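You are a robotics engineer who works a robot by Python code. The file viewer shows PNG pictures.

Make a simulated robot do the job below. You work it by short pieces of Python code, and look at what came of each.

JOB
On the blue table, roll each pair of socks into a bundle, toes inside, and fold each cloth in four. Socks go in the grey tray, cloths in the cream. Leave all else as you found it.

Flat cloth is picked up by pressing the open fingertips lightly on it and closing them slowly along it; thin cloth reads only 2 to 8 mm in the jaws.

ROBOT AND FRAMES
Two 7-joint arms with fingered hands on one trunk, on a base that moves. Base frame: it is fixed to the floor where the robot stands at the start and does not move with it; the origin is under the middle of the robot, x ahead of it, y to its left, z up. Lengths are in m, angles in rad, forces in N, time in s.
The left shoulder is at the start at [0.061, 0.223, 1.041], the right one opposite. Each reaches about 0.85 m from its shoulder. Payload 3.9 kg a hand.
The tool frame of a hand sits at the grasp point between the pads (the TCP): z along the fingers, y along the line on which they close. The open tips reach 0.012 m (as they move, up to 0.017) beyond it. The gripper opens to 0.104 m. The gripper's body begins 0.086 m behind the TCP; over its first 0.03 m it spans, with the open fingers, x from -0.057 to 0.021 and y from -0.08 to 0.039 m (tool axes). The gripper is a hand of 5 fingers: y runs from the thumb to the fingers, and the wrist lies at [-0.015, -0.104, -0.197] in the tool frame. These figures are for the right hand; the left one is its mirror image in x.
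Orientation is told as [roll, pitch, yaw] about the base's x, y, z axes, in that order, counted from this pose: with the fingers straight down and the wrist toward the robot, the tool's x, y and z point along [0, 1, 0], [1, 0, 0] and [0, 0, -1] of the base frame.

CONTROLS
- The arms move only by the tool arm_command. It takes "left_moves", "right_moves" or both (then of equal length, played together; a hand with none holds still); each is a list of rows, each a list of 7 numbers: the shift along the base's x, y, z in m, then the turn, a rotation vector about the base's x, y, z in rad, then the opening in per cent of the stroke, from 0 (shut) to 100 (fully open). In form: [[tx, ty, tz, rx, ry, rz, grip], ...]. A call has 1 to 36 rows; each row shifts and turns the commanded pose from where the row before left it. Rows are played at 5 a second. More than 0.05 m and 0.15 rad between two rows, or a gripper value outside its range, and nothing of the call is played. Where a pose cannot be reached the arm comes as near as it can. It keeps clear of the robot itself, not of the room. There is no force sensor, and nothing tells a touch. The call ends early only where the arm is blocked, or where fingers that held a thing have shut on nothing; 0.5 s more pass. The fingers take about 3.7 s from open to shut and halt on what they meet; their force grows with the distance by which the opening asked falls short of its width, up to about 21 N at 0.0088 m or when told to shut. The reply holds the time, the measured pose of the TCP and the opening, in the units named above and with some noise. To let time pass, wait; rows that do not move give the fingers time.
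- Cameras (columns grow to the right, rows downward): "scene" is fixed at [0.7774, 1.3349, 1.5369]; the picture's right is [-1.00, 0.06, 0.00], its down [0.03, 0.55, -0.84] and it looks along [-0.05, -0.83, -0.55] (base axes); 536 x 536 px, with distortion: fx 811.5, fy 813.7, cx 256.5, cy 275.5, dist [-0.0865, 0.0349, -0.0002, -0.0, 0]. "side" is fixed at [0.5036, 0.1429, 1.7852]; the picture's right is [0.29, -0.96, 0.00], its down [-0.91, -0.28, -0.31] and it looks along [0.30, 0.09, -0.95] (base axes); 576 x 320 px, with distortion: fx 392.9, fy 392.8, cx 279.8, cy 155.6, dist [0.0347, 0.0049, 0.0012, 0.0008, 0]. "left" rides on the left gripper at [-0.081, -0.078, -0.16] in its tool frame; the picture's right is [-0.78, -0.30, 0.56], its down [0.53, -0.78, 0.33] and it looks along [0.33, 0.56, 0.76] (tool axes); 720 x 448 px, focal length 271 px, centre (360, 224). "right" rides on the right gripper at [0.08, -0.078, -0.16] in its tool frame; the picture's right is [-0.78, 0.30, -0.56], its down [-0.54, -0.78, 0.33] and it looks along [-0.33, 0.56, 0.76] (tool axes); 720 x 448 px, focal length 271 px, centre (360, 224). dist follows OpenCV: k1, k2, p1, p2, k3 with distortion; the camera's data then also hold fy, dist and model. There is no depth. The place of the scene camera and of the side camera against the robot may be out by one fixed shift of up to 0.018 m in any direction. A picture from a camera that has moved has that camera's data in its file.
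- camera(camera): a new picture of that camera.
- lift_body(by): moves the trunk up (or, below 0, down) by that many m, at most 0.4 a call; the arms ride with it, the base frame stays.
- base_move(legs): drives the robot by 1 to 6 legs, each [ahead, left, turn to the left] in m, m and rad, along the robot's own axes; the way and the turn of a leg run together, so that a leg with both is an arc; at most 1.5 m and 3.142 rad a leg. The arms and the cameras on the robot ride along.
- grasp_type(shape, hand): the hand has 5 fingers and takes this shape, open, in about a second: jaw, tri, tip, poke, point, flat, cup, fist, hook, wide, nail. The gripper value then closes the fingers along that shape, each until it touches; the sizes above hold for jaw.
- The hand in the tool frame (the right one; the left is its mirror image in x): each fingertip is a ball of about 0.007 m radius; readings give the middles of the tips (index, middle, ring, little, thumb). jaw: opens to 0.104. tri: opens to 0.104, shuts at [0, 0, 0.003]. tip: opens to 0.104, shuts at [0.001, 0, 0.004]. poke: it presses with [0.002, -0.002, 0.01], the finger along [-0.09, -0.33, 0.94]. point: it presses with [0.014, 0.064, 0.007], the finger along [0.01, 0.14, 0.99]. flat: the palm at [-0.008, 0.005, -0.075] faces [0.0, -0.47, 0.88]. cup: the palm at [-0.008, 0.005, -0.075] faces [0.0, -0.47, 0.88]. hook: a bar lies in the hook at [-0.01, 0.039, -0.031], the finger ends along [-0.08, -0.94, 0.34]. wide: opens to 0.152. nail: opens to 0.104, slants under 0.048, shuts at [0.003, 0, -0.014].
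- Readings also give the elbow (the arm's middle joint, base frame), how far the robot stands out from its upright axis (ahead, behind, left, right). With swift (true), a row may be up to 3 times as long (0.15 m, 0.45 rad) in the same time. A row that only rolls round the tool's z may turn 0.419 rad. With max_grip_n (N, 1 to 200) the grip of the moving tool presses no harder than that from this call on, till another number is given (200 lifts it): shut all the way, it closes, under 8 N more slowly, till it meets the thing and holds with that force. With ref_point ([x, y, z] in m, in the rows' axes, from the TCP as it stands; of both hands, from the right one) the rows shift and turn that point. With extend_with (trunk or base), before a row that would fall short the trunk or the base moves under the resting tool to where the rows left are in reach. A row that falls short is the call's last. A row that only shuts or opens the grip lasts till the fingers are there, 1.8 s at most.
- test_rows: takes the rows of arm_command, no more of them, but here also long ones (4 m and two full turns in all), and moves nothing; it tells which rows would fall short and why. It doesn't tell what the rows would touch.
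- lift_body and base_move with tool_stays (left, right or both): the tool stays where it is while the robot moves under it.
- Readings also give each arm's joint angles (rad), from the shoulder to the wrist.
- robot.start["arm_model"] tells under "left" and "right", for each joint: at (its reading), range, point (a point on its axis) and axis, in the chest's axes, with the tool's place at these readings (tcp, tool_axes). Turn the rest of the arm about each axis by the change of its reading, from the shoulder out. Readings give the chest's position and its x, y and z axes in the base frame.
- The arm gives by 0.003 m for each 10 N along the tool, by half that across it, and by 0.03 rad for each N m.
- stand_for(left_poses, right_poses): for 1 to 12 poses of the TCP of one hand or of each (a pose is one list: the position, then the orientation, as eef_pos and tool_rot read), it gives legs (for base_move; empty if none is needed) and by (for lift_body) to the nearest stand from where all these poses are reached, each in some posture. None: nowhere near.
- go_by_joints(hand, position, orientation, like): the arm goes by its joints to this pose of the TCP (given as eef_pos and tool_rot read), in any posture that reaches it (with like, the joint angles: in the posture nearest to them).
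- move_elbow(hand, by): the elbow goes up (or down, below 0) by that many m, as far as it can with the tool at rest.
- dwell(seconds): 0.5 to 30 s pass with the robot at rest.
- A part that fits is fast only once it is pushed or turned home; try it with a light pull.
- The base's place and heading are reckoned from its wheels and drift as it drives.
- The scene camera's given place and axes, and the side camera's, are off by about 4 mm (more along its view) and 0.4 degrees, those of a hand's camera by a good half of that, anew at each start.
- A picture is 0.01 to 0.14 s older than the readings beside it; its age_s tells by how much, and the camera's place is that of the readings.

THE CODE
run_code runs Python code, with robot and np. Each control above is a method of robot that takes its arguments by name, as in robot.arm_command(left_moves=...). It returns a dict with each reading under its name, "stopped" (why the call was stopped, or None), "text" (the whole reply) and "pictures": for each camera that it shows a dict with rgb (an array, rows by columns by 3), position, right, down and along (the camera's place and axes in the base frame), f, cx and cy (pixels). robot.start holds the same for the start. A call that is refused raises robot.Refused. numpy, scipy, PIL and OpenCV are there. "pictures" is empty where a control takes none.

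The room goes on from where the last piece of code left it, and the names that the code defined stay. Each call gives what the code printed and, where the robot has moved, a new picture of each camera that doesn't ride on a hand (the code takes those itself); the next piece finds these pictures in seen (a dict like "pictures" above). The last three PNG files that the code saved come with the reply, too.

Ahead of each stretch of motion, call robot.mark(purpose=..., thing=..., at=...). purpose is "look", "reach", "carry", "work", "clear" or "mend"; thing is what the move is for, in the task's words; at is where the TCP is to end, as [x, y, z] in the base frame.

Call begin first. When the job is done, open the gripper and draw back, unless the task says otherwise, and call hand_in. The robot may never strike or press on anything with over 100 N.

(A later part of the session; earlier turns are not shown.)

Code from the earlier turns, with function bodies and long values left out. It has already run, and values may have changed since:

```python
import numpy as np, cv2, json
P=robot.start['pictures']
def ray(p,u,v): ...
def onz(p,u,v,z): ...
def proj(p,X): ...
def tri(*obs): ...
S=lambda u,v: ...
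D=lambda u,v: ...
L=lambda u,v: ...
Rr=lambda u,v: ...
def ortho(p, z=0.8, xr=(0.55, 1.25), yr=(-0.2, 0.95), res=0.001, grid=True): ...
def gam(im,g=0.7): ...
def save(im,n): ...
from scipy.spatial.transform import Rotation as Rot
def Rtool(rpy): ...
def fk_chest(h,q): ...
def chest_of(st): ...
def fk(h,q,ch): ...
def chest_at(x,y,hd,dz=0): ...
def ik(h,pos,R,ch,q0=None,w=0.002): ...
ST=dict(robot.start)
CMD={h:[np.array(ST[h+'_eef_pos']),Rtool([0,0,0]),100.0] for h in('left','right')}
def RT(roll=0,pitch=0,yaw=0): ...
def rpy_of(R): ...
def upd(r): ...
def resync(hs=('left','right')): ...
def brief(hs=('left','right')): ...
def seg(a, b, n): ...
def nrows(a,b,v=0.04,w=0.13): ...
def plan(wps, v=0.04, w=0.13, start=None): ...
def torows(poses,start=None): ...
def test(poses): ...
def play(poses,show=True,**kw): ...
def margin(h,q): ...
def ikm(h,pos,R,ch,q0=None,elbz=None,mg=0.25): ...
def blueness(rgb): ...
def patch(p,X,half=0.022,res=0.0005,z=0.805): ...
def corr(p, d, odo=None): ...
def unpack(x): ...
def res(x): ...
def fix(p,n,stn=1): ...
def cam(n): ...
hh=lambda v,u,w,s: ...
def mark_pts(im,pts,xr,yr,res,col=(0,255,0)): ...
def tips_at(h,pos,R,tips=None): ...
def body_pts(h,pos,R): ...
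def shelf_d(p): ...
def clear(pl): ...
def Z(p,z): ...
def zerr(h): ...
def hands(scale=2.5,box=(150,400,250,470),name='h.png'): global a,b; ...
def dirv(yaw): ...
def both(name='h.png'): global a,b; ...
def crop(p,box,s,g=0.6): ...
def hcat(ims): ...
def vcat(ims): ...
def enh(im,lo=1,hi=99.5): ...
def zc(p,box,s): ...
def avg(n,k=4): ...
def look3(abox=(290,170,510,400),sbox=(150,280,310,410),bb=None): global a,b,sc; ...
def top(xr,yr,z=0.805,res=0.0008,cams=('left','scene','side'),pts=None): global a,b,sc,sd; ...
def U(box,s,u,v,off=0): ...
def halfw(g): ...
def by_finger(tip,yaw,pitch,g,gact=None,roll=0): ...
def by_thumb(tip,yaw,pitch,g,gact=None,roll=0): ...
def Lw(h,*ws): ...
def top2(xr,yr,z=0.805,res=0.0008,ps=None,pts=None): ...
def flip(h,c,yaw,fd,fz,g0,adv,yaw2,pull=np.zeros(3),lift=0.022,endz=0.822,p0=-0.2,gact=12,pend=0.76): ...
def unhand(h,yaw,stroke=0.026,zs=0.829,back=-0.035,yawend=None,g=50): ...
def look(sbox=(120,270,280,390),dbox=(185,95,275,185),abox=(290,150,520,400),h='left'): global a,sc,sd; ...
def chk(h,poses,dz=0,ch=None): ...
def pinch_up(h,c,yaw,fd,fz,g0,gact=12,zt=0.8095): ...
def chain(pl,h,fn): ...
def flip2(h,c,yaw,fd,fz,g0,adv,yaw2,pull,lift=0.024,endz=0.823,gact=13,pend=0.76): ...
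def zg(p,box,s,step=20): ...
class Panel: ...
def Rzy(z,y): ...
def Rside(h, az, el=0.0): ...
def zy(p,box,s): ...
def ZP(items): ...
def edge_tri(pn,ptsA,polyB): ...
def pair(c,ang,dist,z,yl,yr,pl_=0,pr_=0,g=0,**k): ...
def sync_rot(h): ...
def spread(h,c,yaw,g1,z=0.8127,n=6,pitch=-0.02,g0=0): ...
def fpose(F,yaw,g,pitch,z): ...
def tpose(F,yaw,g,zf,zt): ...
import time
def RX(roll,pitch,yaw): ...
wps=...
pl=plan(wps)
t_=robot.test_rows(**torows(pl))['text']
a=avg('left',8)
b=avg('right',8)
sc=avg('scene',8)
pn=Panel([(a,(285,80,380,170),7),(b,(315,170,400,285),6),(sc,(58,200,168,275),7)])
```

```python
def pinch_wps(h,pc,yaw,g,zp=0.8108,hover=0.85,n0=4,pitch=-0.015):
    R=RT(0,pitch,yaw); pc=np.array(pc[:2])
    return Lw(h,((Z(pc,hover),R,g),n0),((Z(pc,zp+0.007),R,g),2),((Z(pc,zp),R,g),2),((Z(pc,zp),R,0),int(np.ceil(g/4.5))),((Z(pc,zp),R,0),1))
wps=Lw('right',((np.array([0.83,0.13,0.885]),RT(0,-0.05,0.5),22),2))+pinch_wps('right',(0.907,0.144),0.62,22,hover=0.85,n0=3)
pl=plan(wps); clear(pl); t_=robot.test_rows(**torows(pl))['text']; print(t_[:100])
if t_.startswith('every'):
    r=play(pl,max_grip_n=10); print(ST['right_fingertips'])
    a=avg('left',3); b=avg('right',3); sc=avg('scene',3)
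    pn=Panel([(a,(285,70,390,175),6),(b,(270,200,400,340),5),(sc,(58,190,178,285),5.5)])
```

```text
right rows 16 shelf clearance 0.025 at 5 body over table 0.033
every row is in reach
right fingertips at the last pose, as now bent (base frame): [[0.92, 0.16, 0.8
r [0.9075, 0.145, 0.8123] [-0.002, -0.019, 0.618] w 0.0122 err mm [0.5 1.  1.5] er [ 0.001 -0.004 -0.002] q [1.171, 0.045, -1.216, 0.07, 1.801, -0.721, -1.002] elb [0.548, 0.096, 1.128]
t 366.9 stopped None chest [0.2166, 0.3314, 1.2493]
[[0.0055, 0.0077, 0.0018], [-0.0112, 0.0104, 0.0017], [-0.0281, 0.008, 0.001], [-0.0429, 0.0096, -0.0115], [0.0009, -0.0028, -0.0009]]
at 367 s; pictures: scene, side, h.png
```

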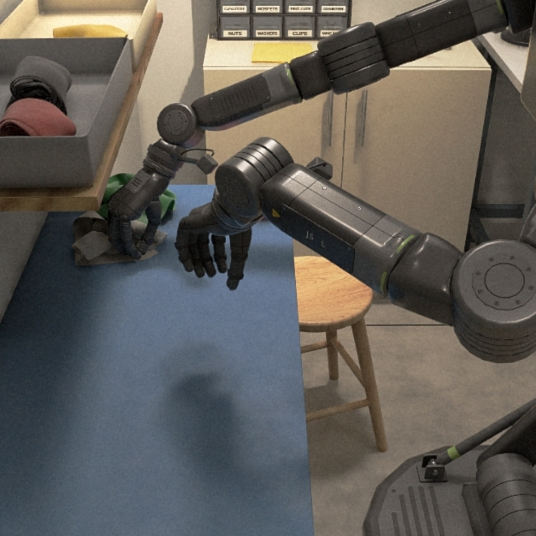

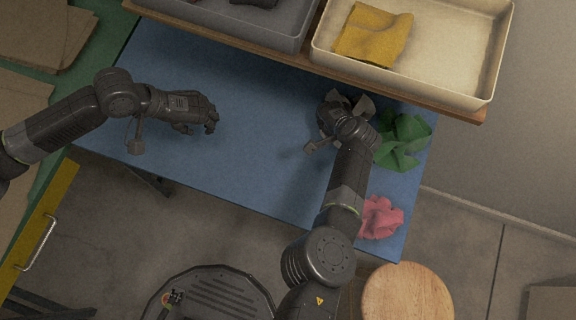

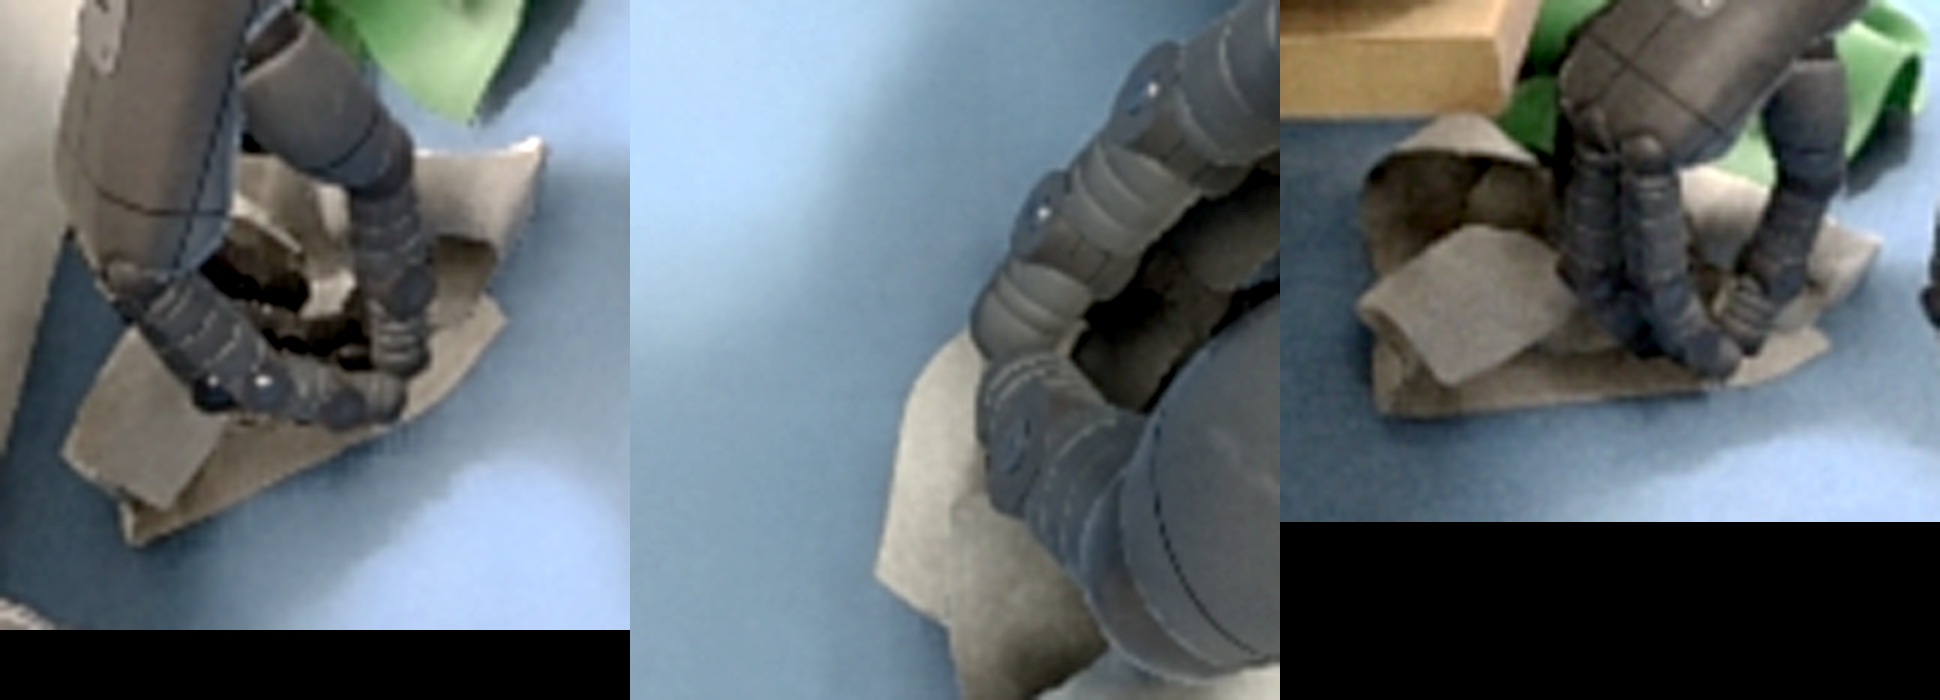

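```python
R_=CMD['right'][1]
wps=Lw('right',((np.array([0.902,0.144,0.825]),R_,0),2),((np.array([0.875,0.15,0.86]),RT(0,-0.08,0.55),0),3))
pl=plan(wps); r=play(pl); print(ST['right_fingertips'])
a=avg('left',3); b=avg('right',3); sc=avg('scene',3)
pn=Panel([(a,(285,50,410,175),5),(b,(270,200,420,370),4),(sc,(58,170,188,285),5.5)])
```

```text
STOPPED time: 368.6
left_eef_pos: [0.7649, 0.4193, 0.94]
left_tool_rot: [0.0, -0.019, -1.096]
left_width: 0.023
left_shape: jaw
left_fingertips: [[-0.006, 0.0186, 0.0036], [0.0113, 0.0201, 0.0034], [0.0281, 0.0204, 0.0004], [0.0429, 0.0208, -0.0119], [-0.0001, -0.0205, 0.0034]]
left_joint angles: [0.935, 0.628, -0.96, 1.56, 1.274, -1.107, -0.353]
left_elbow: [0.5, 0.72, 1.096]
right_eef_pos: [0.8753, 0.1497, 0.8601]
right_tool_rot: [0.002, -0.084, 0.548]
right_width: 0.0
right_shape: jaw
right_fingertips: [[0.0062, 0.0058, 0.0039], [-0.0111, 0.0024, 0.0028], [-0.0282, 0.0027, -0.0001], [-0.043, 0.0047, -0.0123], [0.0003, -0.0056, 0.003]]
right_joint angles: [1.136, 0.485, -1.396, 1.002, 1.351, -0.606, -0.129]
right_elbow: [0.509, -0.042, 1.126]
right joints allow a turn about the tool's z of: [0.0, 0.0]
trunk travel left (down, up): [-0.364, 0.028]
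robot x, y, heading: [0.2441, 0.33, -0.045]
stands out: [0.69, 0.32, 0.48, 0.43]
chest position: [0.2166, 0.3307, 1.2497]
chest axes: [[0.9988, -0.0477, -0.0058], [0.0477, 0.9989, -0.0001], [0.0058, -0.0002, 1.0]]
stopped in row 5 (right hand): the held thing left the tool; the commanded pose is now the measured one
r [0.8753, 0.1497, 0.8601] [0.002, -0.084, 0.548] w 0.0 err mm [ 0.3 -0.3  0.1] er [ 0.004 -0.002 -0.002] q [1.136, 0.485, -1.396, 1.002, 1.351, -0.606, -0.129] elb [0.509, -0.042, 1.126]
t 368.6 stopped stopped in row 5 (right hand): the held thing left the tool; the commanded pose is now the measured one chest [0.2166, 0.3307, 1.2497]
[[0.0062, 0.0058, 0.0039], [-0.0111, 0.0024, 0.0028], [-0.0282, 0.0027, -0.0001], [-0.043, 0.0047, -0.0123], [0.0003, -0.0056, 0.003]]
at 369 s; pictures: scene, side, h.png
```

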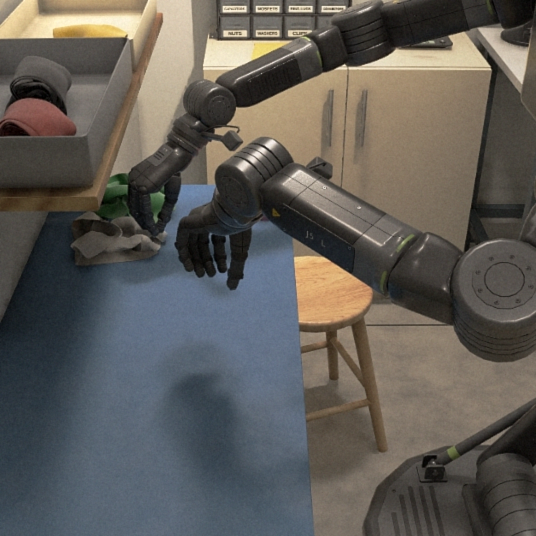

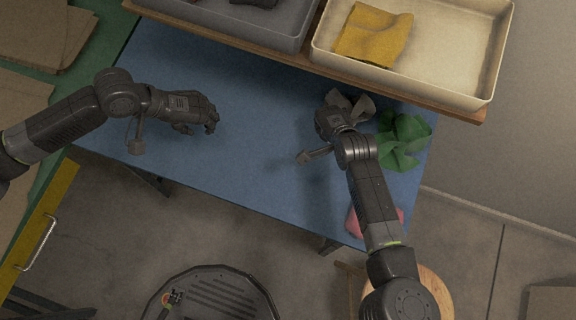

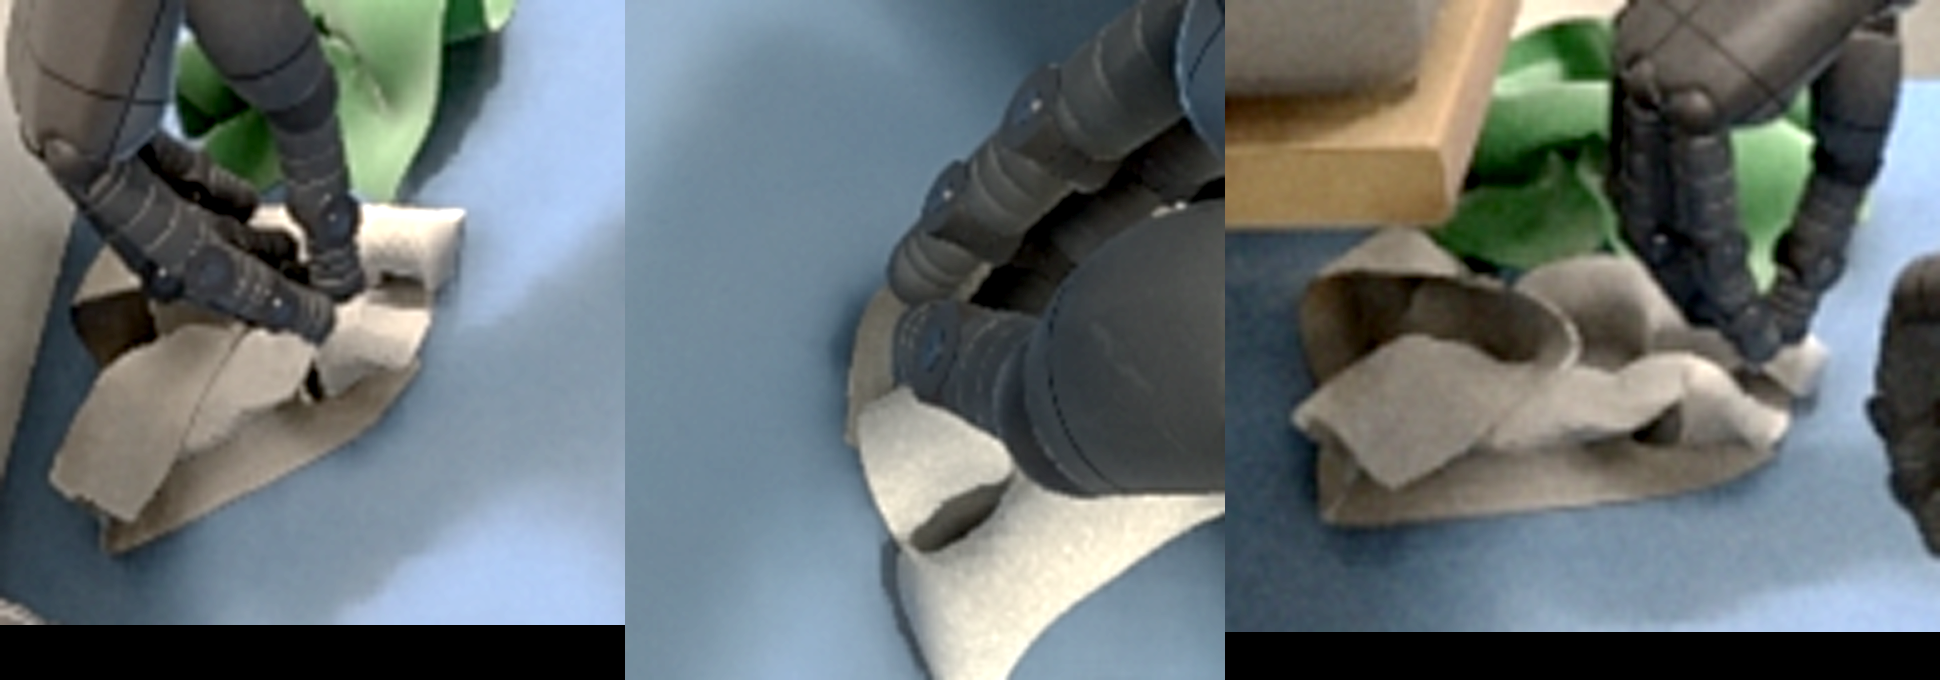

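```python
resync(['right']); CMD['right'][2]=0
print(pn.z((862,415),0.805),pn.z((905,545),0.81),pn.z((850,440),0.802))
print('end L',pn.tri((415,362),(862,420),(1770,450)))
print('end R',pn.tri((430,315),(905,545),(1788,415)))
print('top',pn.tri((340,305),(1680,352)))
print('gap',pn.tri((385,290),(1000,485)))
print('r3 end',pn.tri((465,210),(1828,350)))
print('flap corner',pn.tri((135,520),(1393,487)))
print('flap fold',pn.tri((52,475),(1295,417)))
print('flap in',pn.tri((245,328),(1535,375)))
top2((0.82,1.06),(0.02,0.22),z=0.81,res=0.0004,ps=(a,b,sc))
```

```text
[0.8813 0.1364 0.805 ] [0.8711 0.1108 0.81  ] [0.8774 0.1333 0.802 ]
end L (array([0.8785, 0.1358, 0.805 ]), [0.001, 0.0019, 0.001])
end R (array([0.8755, 0.1098, 0.8007]), [0.0027, 0.0017, 0.0021])
top (array([0.9051, 0.1074, 0.8197]), [0.0041, 0.0041])
gap (array([0.8908, 0.1075, 0.8148]), [0.0039, 0.0039])
r3 end (array([0.8615, 0.0791, 0.807 ]), [0.0, 0.0])
flap corner (array([0.9904, 0.1691, 0.8149]), [0.0005, 0.0005])
flap fold (array([1.0212, 0.1505, 0.8308]), [0.0006, 0.0006])
flap in (array([0.9551, 0.0917, 0.8088]), [0.0006, 0.0006])
at 369 s; pictures: o.png
```

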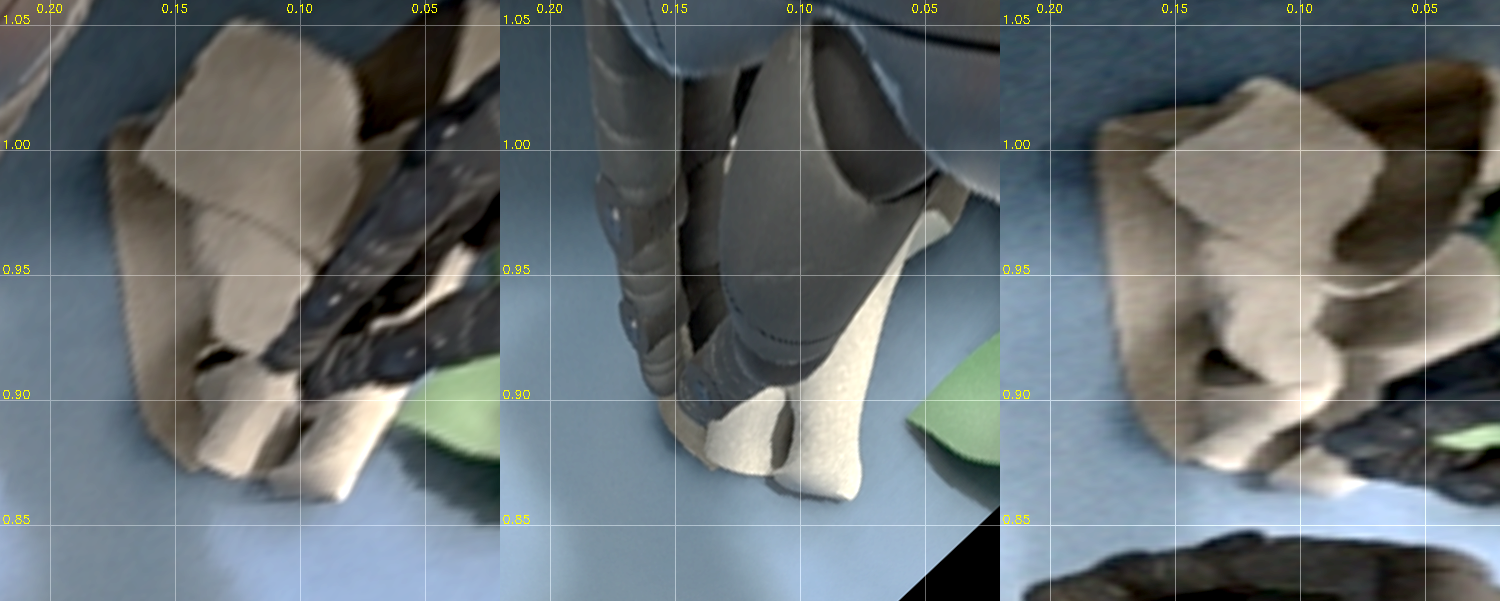

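```python
def RL_(yaw,lean,pitch=0,az=0):
    ax=np.array([-np.sin(az),np.cos(az),0])
    return Rot.from_rotvec(-lean*ax).as_matrix()@RT(0,pitch,yaw)
Rw=RL_(1.4,0.33); pc=np.array([0.891,0.128])
wps=Lw('right',((np.array([0.882,0.13,0.855]),Rw,30),7),((Z(pc,0.82),Rw,30),2),((Z(pc,0.8128),Rw,30),2),((Z(pc,0.8128),Rw,0),7),((Z(pc,0.8128),Rw,0),1))
pl=plan(wps); clear(pl); t_=robot.test_rows(**torows(pl))['text']; print(t_[:200])
if t_.startswith('every'):
    robot.mark(purpose='mend',thing='white cloth',at=[0.891,0.128,0.813])
    r=play(pl,max_grip_n=10); print(ST['right_fingertips'])
    a=avg('left',3); b=avg('right',3); sc=avg('scene',3)
    pn=Panel([(a,(285,70,390,175),6),(b,(270,200,430,370),4),(sc,(58,190,178,285),5.5)])
```

```text
right rows 19 shelf clearance 0.035 at 6 body over table 0.037
right hand would fall short: row 9, 11 (row 9: the arm is stretched; short by 0.004 m and 0.0 rad; the last pose is in reach with the trunk moved by -0.15 m; with extend_with the robot looks for a pla
at 369 s; pictures: scene, side
```

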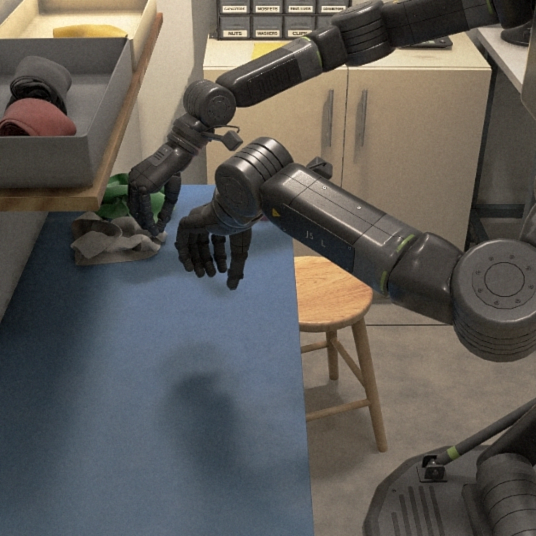

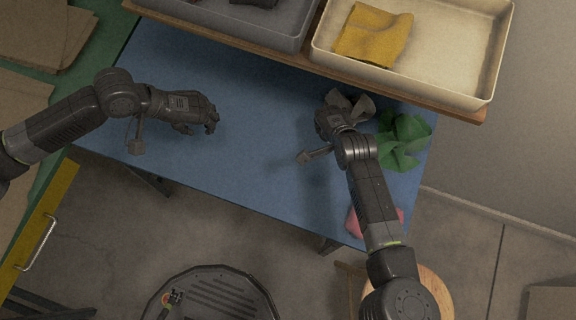

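```python
Rw=RL_(1.3,0.48); pc=np.array([0.890,0.128])
print(np.round(tips_at('right',Z(pc,0.8128),Rw,[[0.006,0.023,0.004],[-0.011,0.023,0.004],[0,-0.023,0.003]]),4))
wps=Lw('right',((np.array([0.880,0.13,0.855]),Rw,30),7),((Z(pc,0.82),Rw,30),2),((Z(pc,0.8135),Rw,30),2),((Z(pc,0.8135),Rw,0),7),((Z(pc,0.8135),Rw,0),1))
pl=plan(wps); clear(pl); t_=robot.test_rows(**torows(pl))['text']; print(t_[:200])
```

```text
[[0.8922 0.1518 0.8094]
 [0.9067 0.1472 0.817 ]
 [0.8859 0.1058 0.8073]]
right rows 19 shelf clearance 0.056 at 0 body over table 0.037
every row is in reach
right fingertips at the last pose, as now bent (base frame): [[0.888, 0.135, 0.808], [0.901, 0.128, 0.815], [0.914, 0.123, 0.827], [0.922, 0.121, 0.844], [0.889, 0.122, 0.81]]
at 369 s; pictures: scene, side
```

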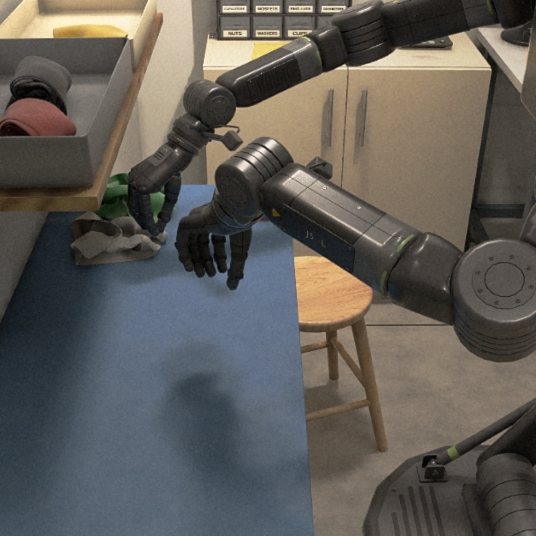

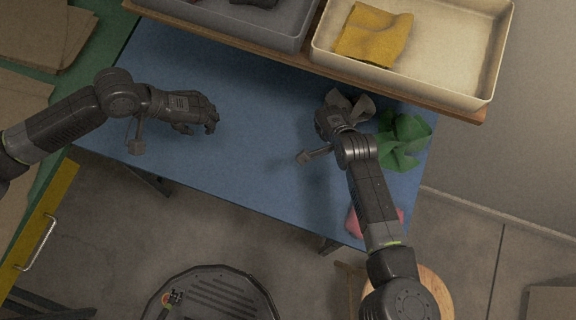

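```python
Rw=RT(-0.5,0.0,1.3); pc=np.array([0.890,0.128]); zp=0.8143
print(np.round(tips_at('right',Z(pc,zp),Rw,[[0.006,0.023,0.004],[-0.011,0.023,0.004],[0,-0.023,0.003]]),4))
wps=Lw('right',((np.array([0.880,0.13,0.855]),Rw,30),7),((Z(pc,0.821),Rw,30),2),((Z(pc,zp),Rw,30),2),((Z(pc,zp),Rw,0),7),((Z(pc,zp),Rw,0),1))
pl=plan(wps); clear(pl); t_=robot.test_rows(**torows(pl))['text']; print(t_[:200])
if t_.startswith('every'):
    robot.mark(purpose='mend',thing='white cloth',at=[0.891,0.128,0.813])
    r=play(pl,max_grip_n=10); print(ST['right_fingertips'])
    a=avg('left',3); b=avg('right',3); sc=avg('scene',3)
    pn=Panel([(a,(285,70,390,175),6),(b,(270,200,430,370),4),(sc,(58,190,178,285),5.5)])
```

```text
[[0.8929 0.1511 0.8079]
 [0.9073 0.1471 0.8161]
 [0.8852 0.1055 0.8117]]
right rows 19 shelf clearance 0.054 at 0 body over table 0.036
every row is in reach
right fingertips at the last pose, as now bent (base frame): [[0.888, 0.135, 0.808], [0.901, 0.128, 0.816], [0.914, 0.124, 0.828], [0.921, 0.124, 0.846], [0.889, 0.122, 0.812]]
r [0.8903, 0.1281, 0.8149] [-0.501, -0.003, 1.3] w 0.0151 err mm [0.3 0.1 0.6] er [ 0.003 -0.002 -0.   ] q [1.009, 0.407, -1.216, 0.78, 1.682, -0.607, -1.524] elb [0.502, -0.019, 1.091]
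t 373.4 stopped None chest [0.2165, 0.3307, 1.2497]
[[0.0052, 0.0132, 0.0032], [-0.0103, 0.0145, 0.0036], [-0.0273, 0.0111, 0.0001], [-0.0426, 0.0131, -0.0121], [0.0013, -0.0096, 0.0019]]
at 374 s; pictures: scene, side, h.png
```

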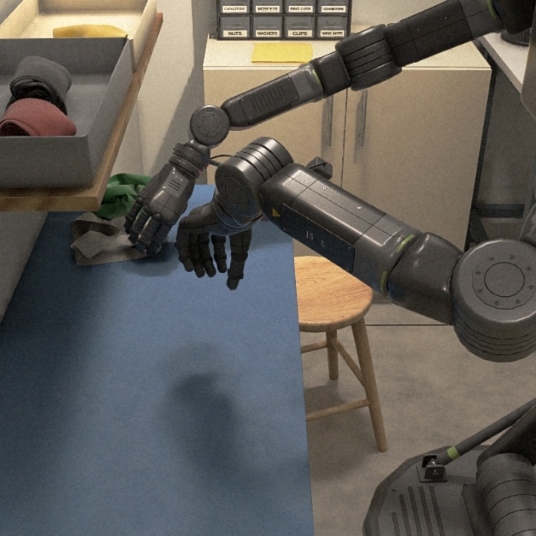

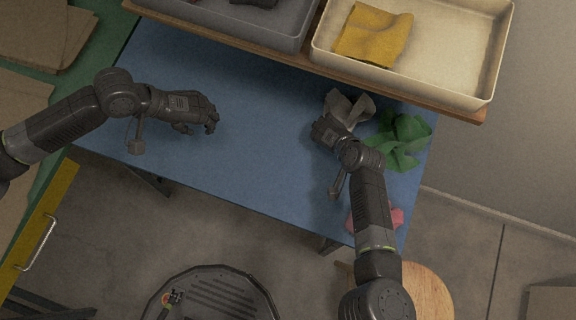

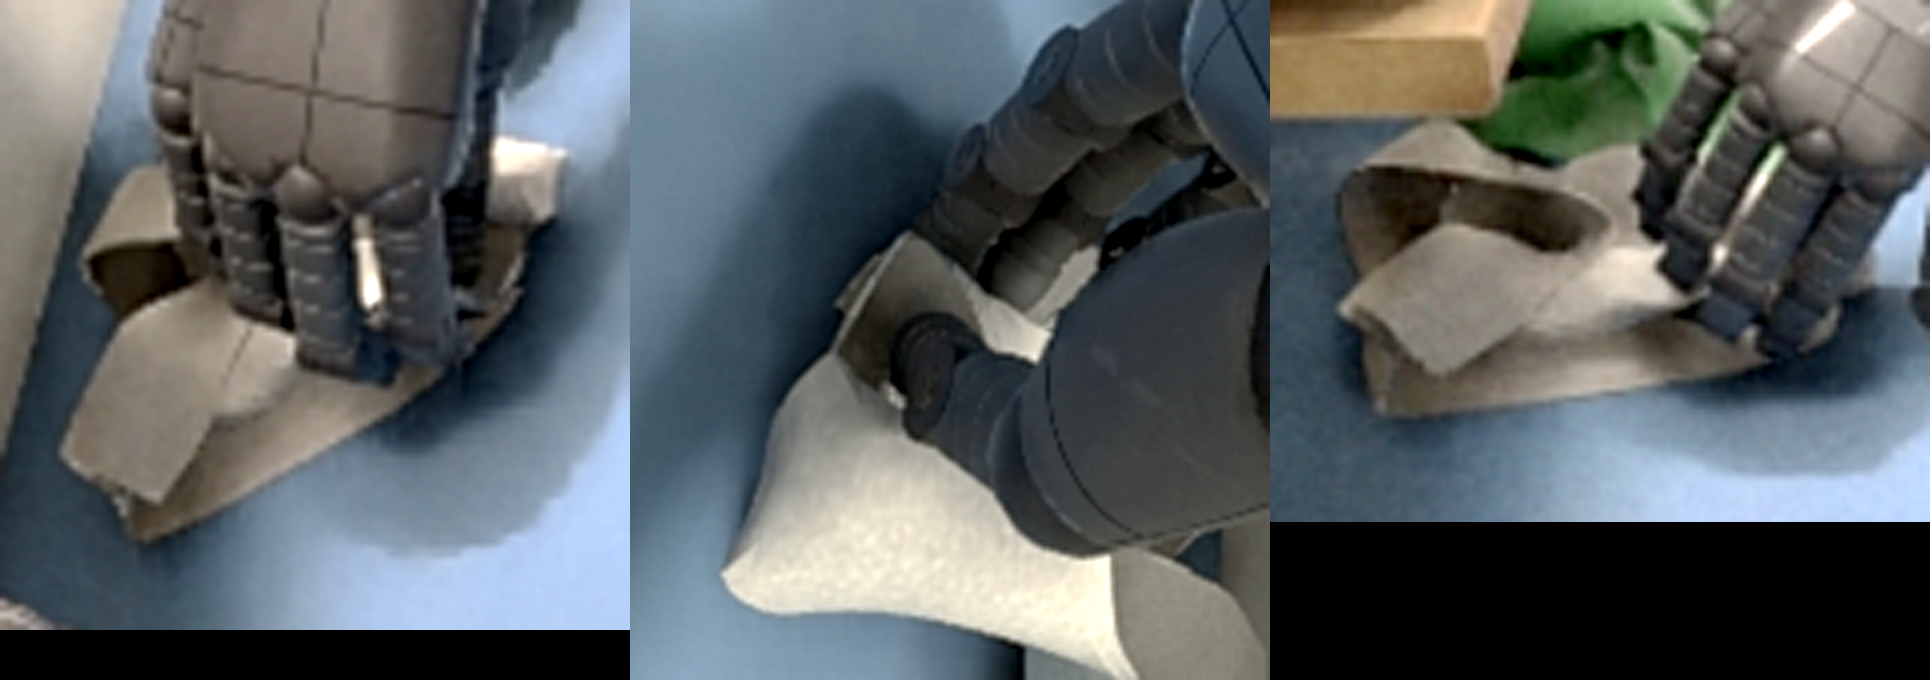

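```python
wps=[{'right':(np.array([0.878,0.135,0.835]),Rw,0),'n':2},
     {'right':(np.array([0.79,0.20,0.92]),RT(-0.3,-0.05,1.15),0),'left':(np.array([0.76,0.55,0.95]),RT(0,-0.1,-1.15),24),'n':4},
     {'right':(np.array([0.715,0.31,1.12]),RT(-0.1,-0.15,1.0),0),'left':(np.array([0.745,0.62,0.95]),RT(0,-0.3,-1.15),24),'n':7}]
pl=plan(wps); clear(pl); t_=robot.test_rows(**torows(pl))['text']; print(t_[:200])
if t_.startswith('every'):
    robot.mark(purpose='work',thing='white cloth',at=[0.715,0.31,1.12])
    r=play(pl); print(ST['right_fingertips']); time.sleep(2)
    a=cam('left'); b=cam('right'); sc=cam('scene')
    pn=Panel([(a,(280,0,560,280),2.4),(b,(220,200,470,448),2.6),(sc,(170,80,330,340),3)])
```

```text
left rows 13 shelf clearance 0.099 at 0 body over table 0.162
right rows 13 shelf clearance 0.078 at 2 body over table 0.046
every row is in reach
left fingertips at the last pose, as now bent (base frame): [[0.747, 0.599, 0.953], [0.763, 0.605, 0.953], [0.778, 0.613, 0.957], [0.791, 0.622, 0.969], [0.737, 0.636, 0.942]]
ri
l [0.7455, 0.6209, 0.9504] [-0.002, -0.3, -1.145] w 0.023 err mm [0.5 0.9 0.4] er [-0.001  0.002  0.004] q [0.62, 1.03, -0.611, 1.44, 1.955, -1.065, -1.134] elb [0.394, 0.821, 1.113]
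r [0.7148, 0.3114, 1.1213] [-0.1, -0.145, 0.997] w 0.0038 err mm [-0.2  1.4  1.3] er [-0.004  0.003 -0.003] q [1.466, 0.567, -1.265, 1.861, 1.276, -1.082, 0.239] elb [0.521, -0.067, 1.224]
t 376.8 stopped None chest [0.2154, 0.3328, 1.2492]
[[0.0059, 0.0092, 0.0034], [-0.0114, 0.0075, 0.0029], [-0.0279, 0.0043, -0.0002], [-0.0427, 0.0059, -0.0122], [0.0006, -0.0051, 0.0012]]
at 379 s; pictures: scene, side, h.png
```

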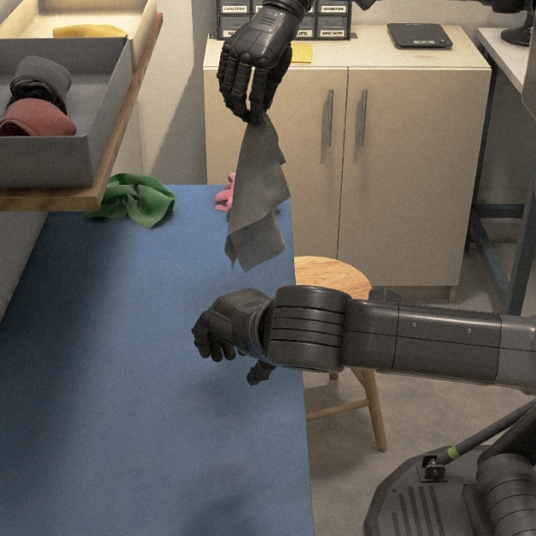

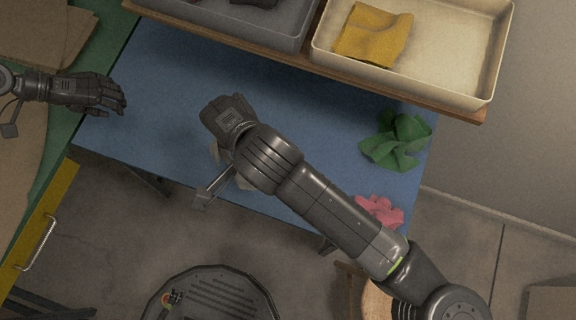

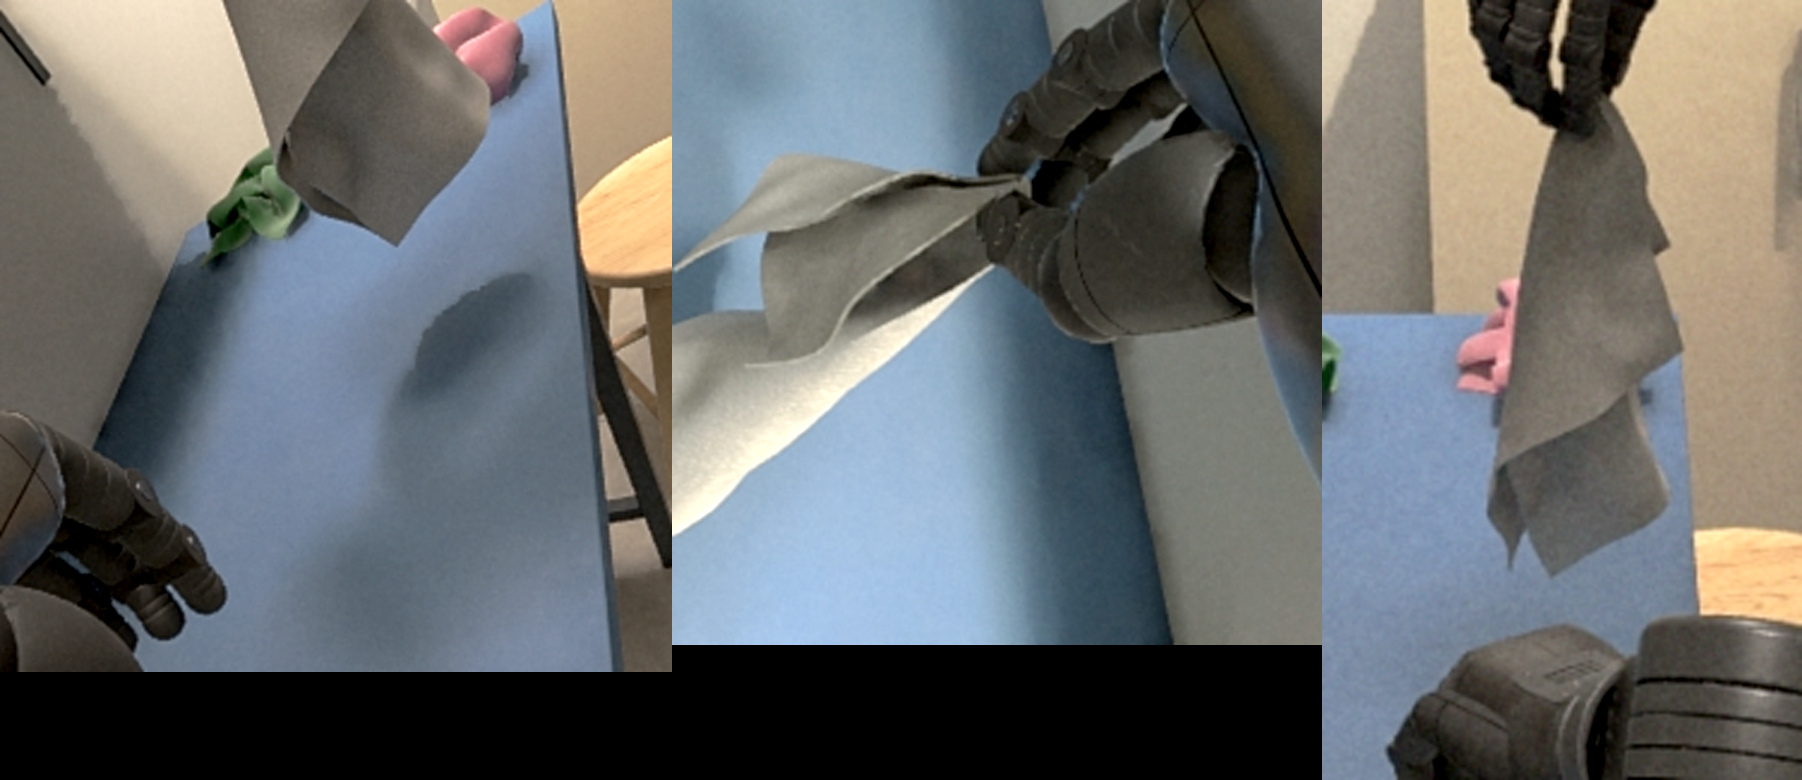

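```python
a=avg('left',2); b=avg('right',2); sc=avg('scene',3); sd=avg('side',3)
pn=ZP([(a,(350,0,510,120),3.6),(b,(120,230,380,448),2.8),(sc,(210,105,305,285),4.4)])
save(zy(sd,(180,110,290,215),7),'o.png')
```

```text
at 383 s; pictures: h.png, o.png
```

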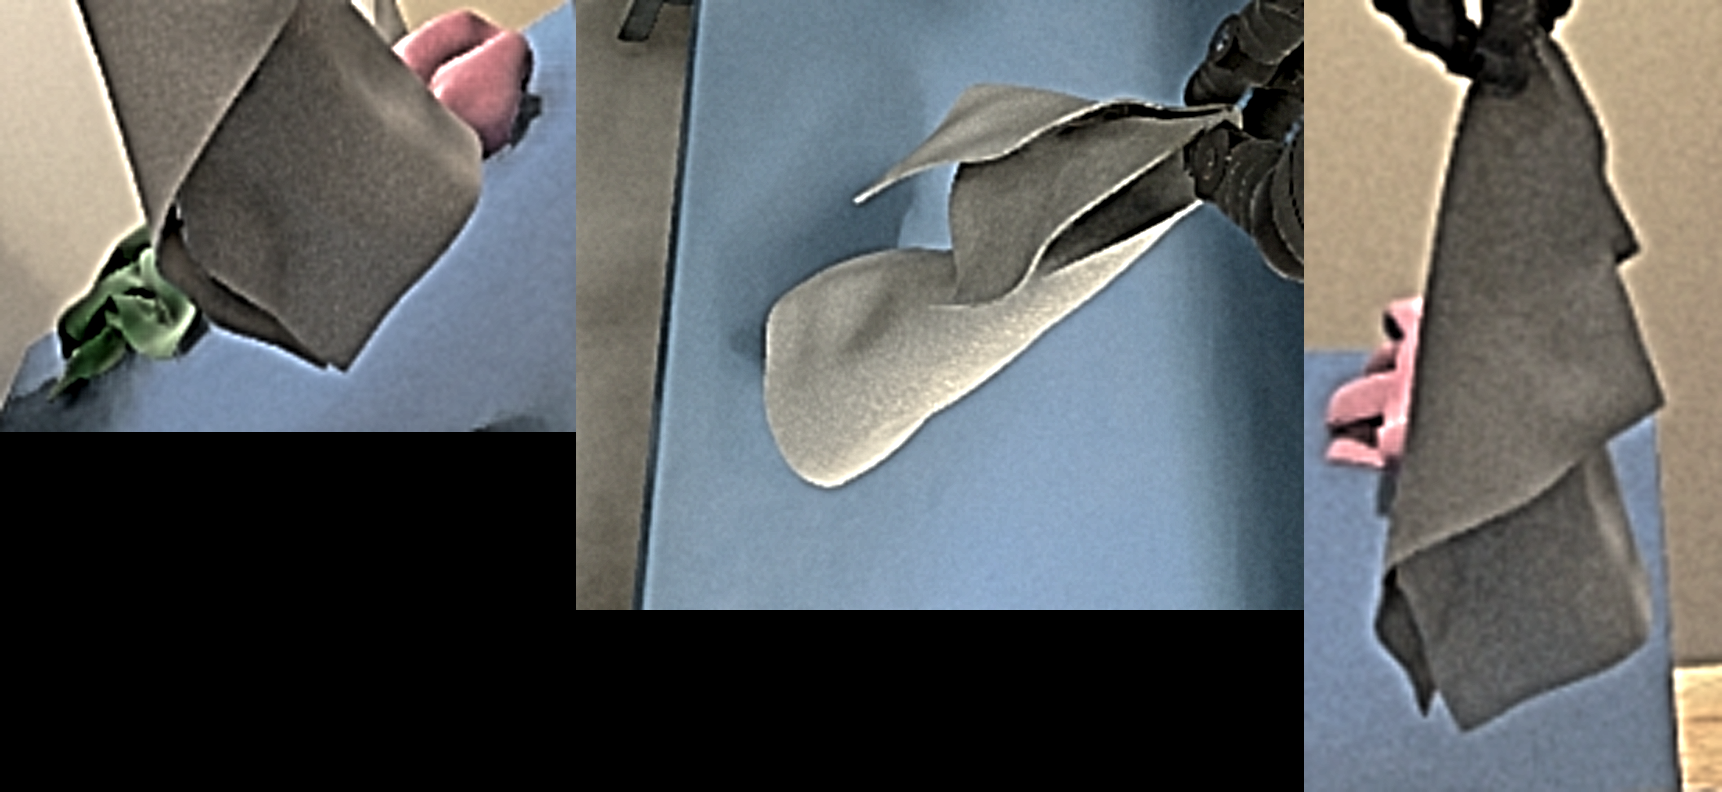

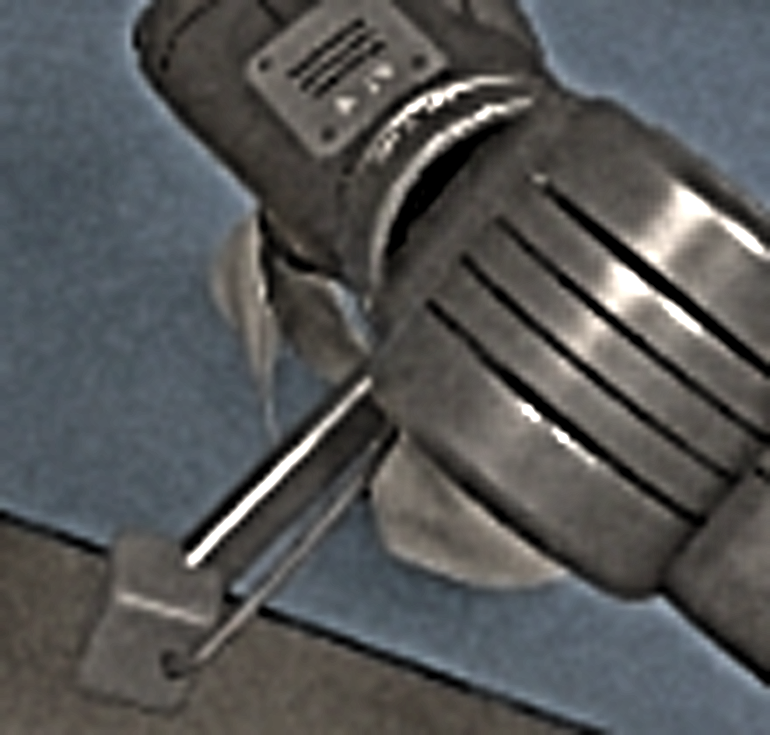

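```python
print('bottom 1',pn.tri((345,372),(1468,730)))
print('bottom 2',pn.tri((325,368),(1425,715)))
print('bulge',pn.tri((482,185),(1647,635)))
print('left fold',pn.tri((160,240),(1385,570)))
print('back',pn.tri((205,322),(1375,630)))
print('side 1',pn.tri((855,202),(1662,405)))
print('side 2',pn.tri((940,305),(1638,252)))
```

```text
bottom 1 (array([0.7301, 0.315 , 0.8743]), [0.0012, 0.0012])
bottom 2 (array([0.7437, 0.2901, 0.8659]), [0.0003, 0.0003])
bulge (array([0.667 , 0.2995, 0.9034]), [0.0016, 0.0016])
left fold (array([0.7552, 0.3496, 0.9638]), [0.0042, 0.0042])
back (array([0.7607, 0.333 , 0.9276]), [0.0003, 0.0003])
side 1 (array([0.6668, 0.3228, 1.0019]), [0.0004, 0.0004])
side 2 (array([0.6734, 0.2871, 1.0395]), [0.001, 0.001])
at 383 s; pictures: none, as the robot has not moved
```

```python
RLa=RT(-1.0,0,0.55)
corner=np.array([0.745-0.0096,0.30+0.0483,1.001])
pre=corner+np.array([-0.04,0.06,0.015])
wps=[{'right':(np.array([0.745,0.30,1.12]),RT(0.0,-0.15,-0.15),0),'left':(pre+[0,0.03,0],RLa,26),'n':14},{'left':(pre,RLa,26),'n':2}]
pl=plan(wps); clear(pl); t_=robot.test_rows(**torows(pl))['text']; print(t_[:400])
chk('left',[(pre,RLa),(corner+[0.012,-0.018,0.01],RLa),((0.72,0.43,1.06),RT(-0.8,0,0.1)),((0.86,0.43,0.88),RT(-0.6,0,0.0))])
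```

```text
left rows 16 shelf clearance 0.137 at 2 body over table 0.178
right rows 16 shelf clearance 0.084 at 13 body over table 0.344
every row is in reach
left fingertips at the last pose, as now bent (base frame): [[0.716, 0.412, 1.019], [0.712, 0.42, 1.005], [0.705, 0.431, 0.993], [0.696, 0.447, 0.987], [0.68, 0.395, 1.015]]
right fingertips at the last pose, as now bent (base frame): [[0.754, 0.305, 1.118], [0.75, 0.288, 1.118], [0.744, 0.272, 1.121], [0.742, 0.258, 1.133], [0.739, 0.302, 1.119]]
  l [0.695 0.408 1.016] [-1.   -0.    0.55] e 0.0 [ 0.01  0.03 -0.17  2.31  0.09 -1.18  1.16] mg 0.2 elb [0.28 0.56 0.92] sh 0.31
  l [0.747 0.33  1.011] [-1.   -0.    0.55] e 0.0 [ 0.16 -0.14 -0.3   2.06 -0.11 -1.12  1.2 ] mg 0.26 elb [0.33 0.5  0.93] sh 0.26
  l [0.72 0.43 1.06] [-0.8  0.   0.1] e 0.0 [ 0.39  0.24 -0.04  2.12  0.68 -1.52  0.82] mg 0.39 elb [0.4  0.62 0.96] sh 0.23
  l [0.86 0.43 0.88] [-0.6  0.   0. ] e 0.0 [ 0.58  0.18 -0.19  1.24  0.67 -1.03  0.3 ] mg 0.58 elb [0.46 0.6  0.99] sh 0.10
at 383 s; pictures: scene, side
```

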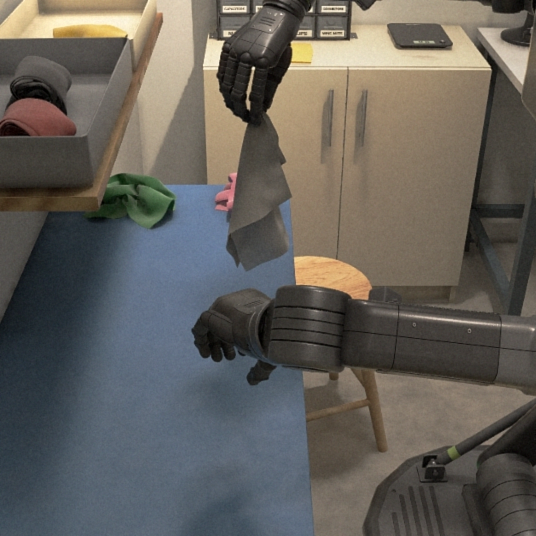

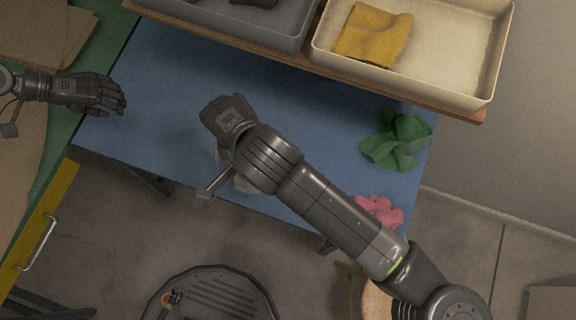

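```python
corner=np.array([0.76-0.0096,0.35+0.0483,1.001])
pre=corner+np.array([-0.035,0.058,0.018])
wps=[{'right':(np.array([0.76,0.35,1.12]),RT(0.0,-0.15,-0.15),0),'left':(pre,RLa,26),'n':15}]
pl=plan(wps); clear(pl); t_=robot.test_rows(**torows(pl))['text']; print(t_[:100])
if t_.startswith('every'):
    robot.mark(purpose='reach',thing='white cloth',at=list(corner.round(3)))
    r=play(pl); time.sleep(2.5)
    a=cam('left'); b=cam('right'); sc=cam('scene'); sd=cam('side')
    pn=ZP([(a,(300,100,580,400),2.4),(b,(150,200,440,448),2.6),(sc,(170,110,300,320),3.5)])
```

```text
left rows 15 shelf clearance 0.133 at 3 body over table 0.178
right rows 15 shelf clearance 0.072 at 14 body over table 0.344
every row is in reach
left fingertips at the last pose, as now bent (base frame): [[0.735, 0.46, 1.0
l [0.7152, 0.4553, 1.0198] [-0.997, 0.007, 0.553] w 0.0248 err mm [-0.2 -1.   0.8] er [-0.001  0.008  0.003] q [0.134, 0.562, -0.319, 2.276, 0.223, -1.079, 1.642] elb [0.328, 0.718, 0.975]
r [0.7596, 0.35, 1.1201] [-0.005, -0.152, -0.148] w 0.0038 err mm [-0.4  0.   0.1] er [-0.005 -0.001  0.001] q [1.518, 0.141, -1.353, 1.648, 0.717, -1.742, 1.431] elb [0.568, 0.064, 1.237]
t 387.3 stopped None chest [0.2152, 0.3319, 1.2501]
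at 389 s; pictures: scene, side, h.png
```

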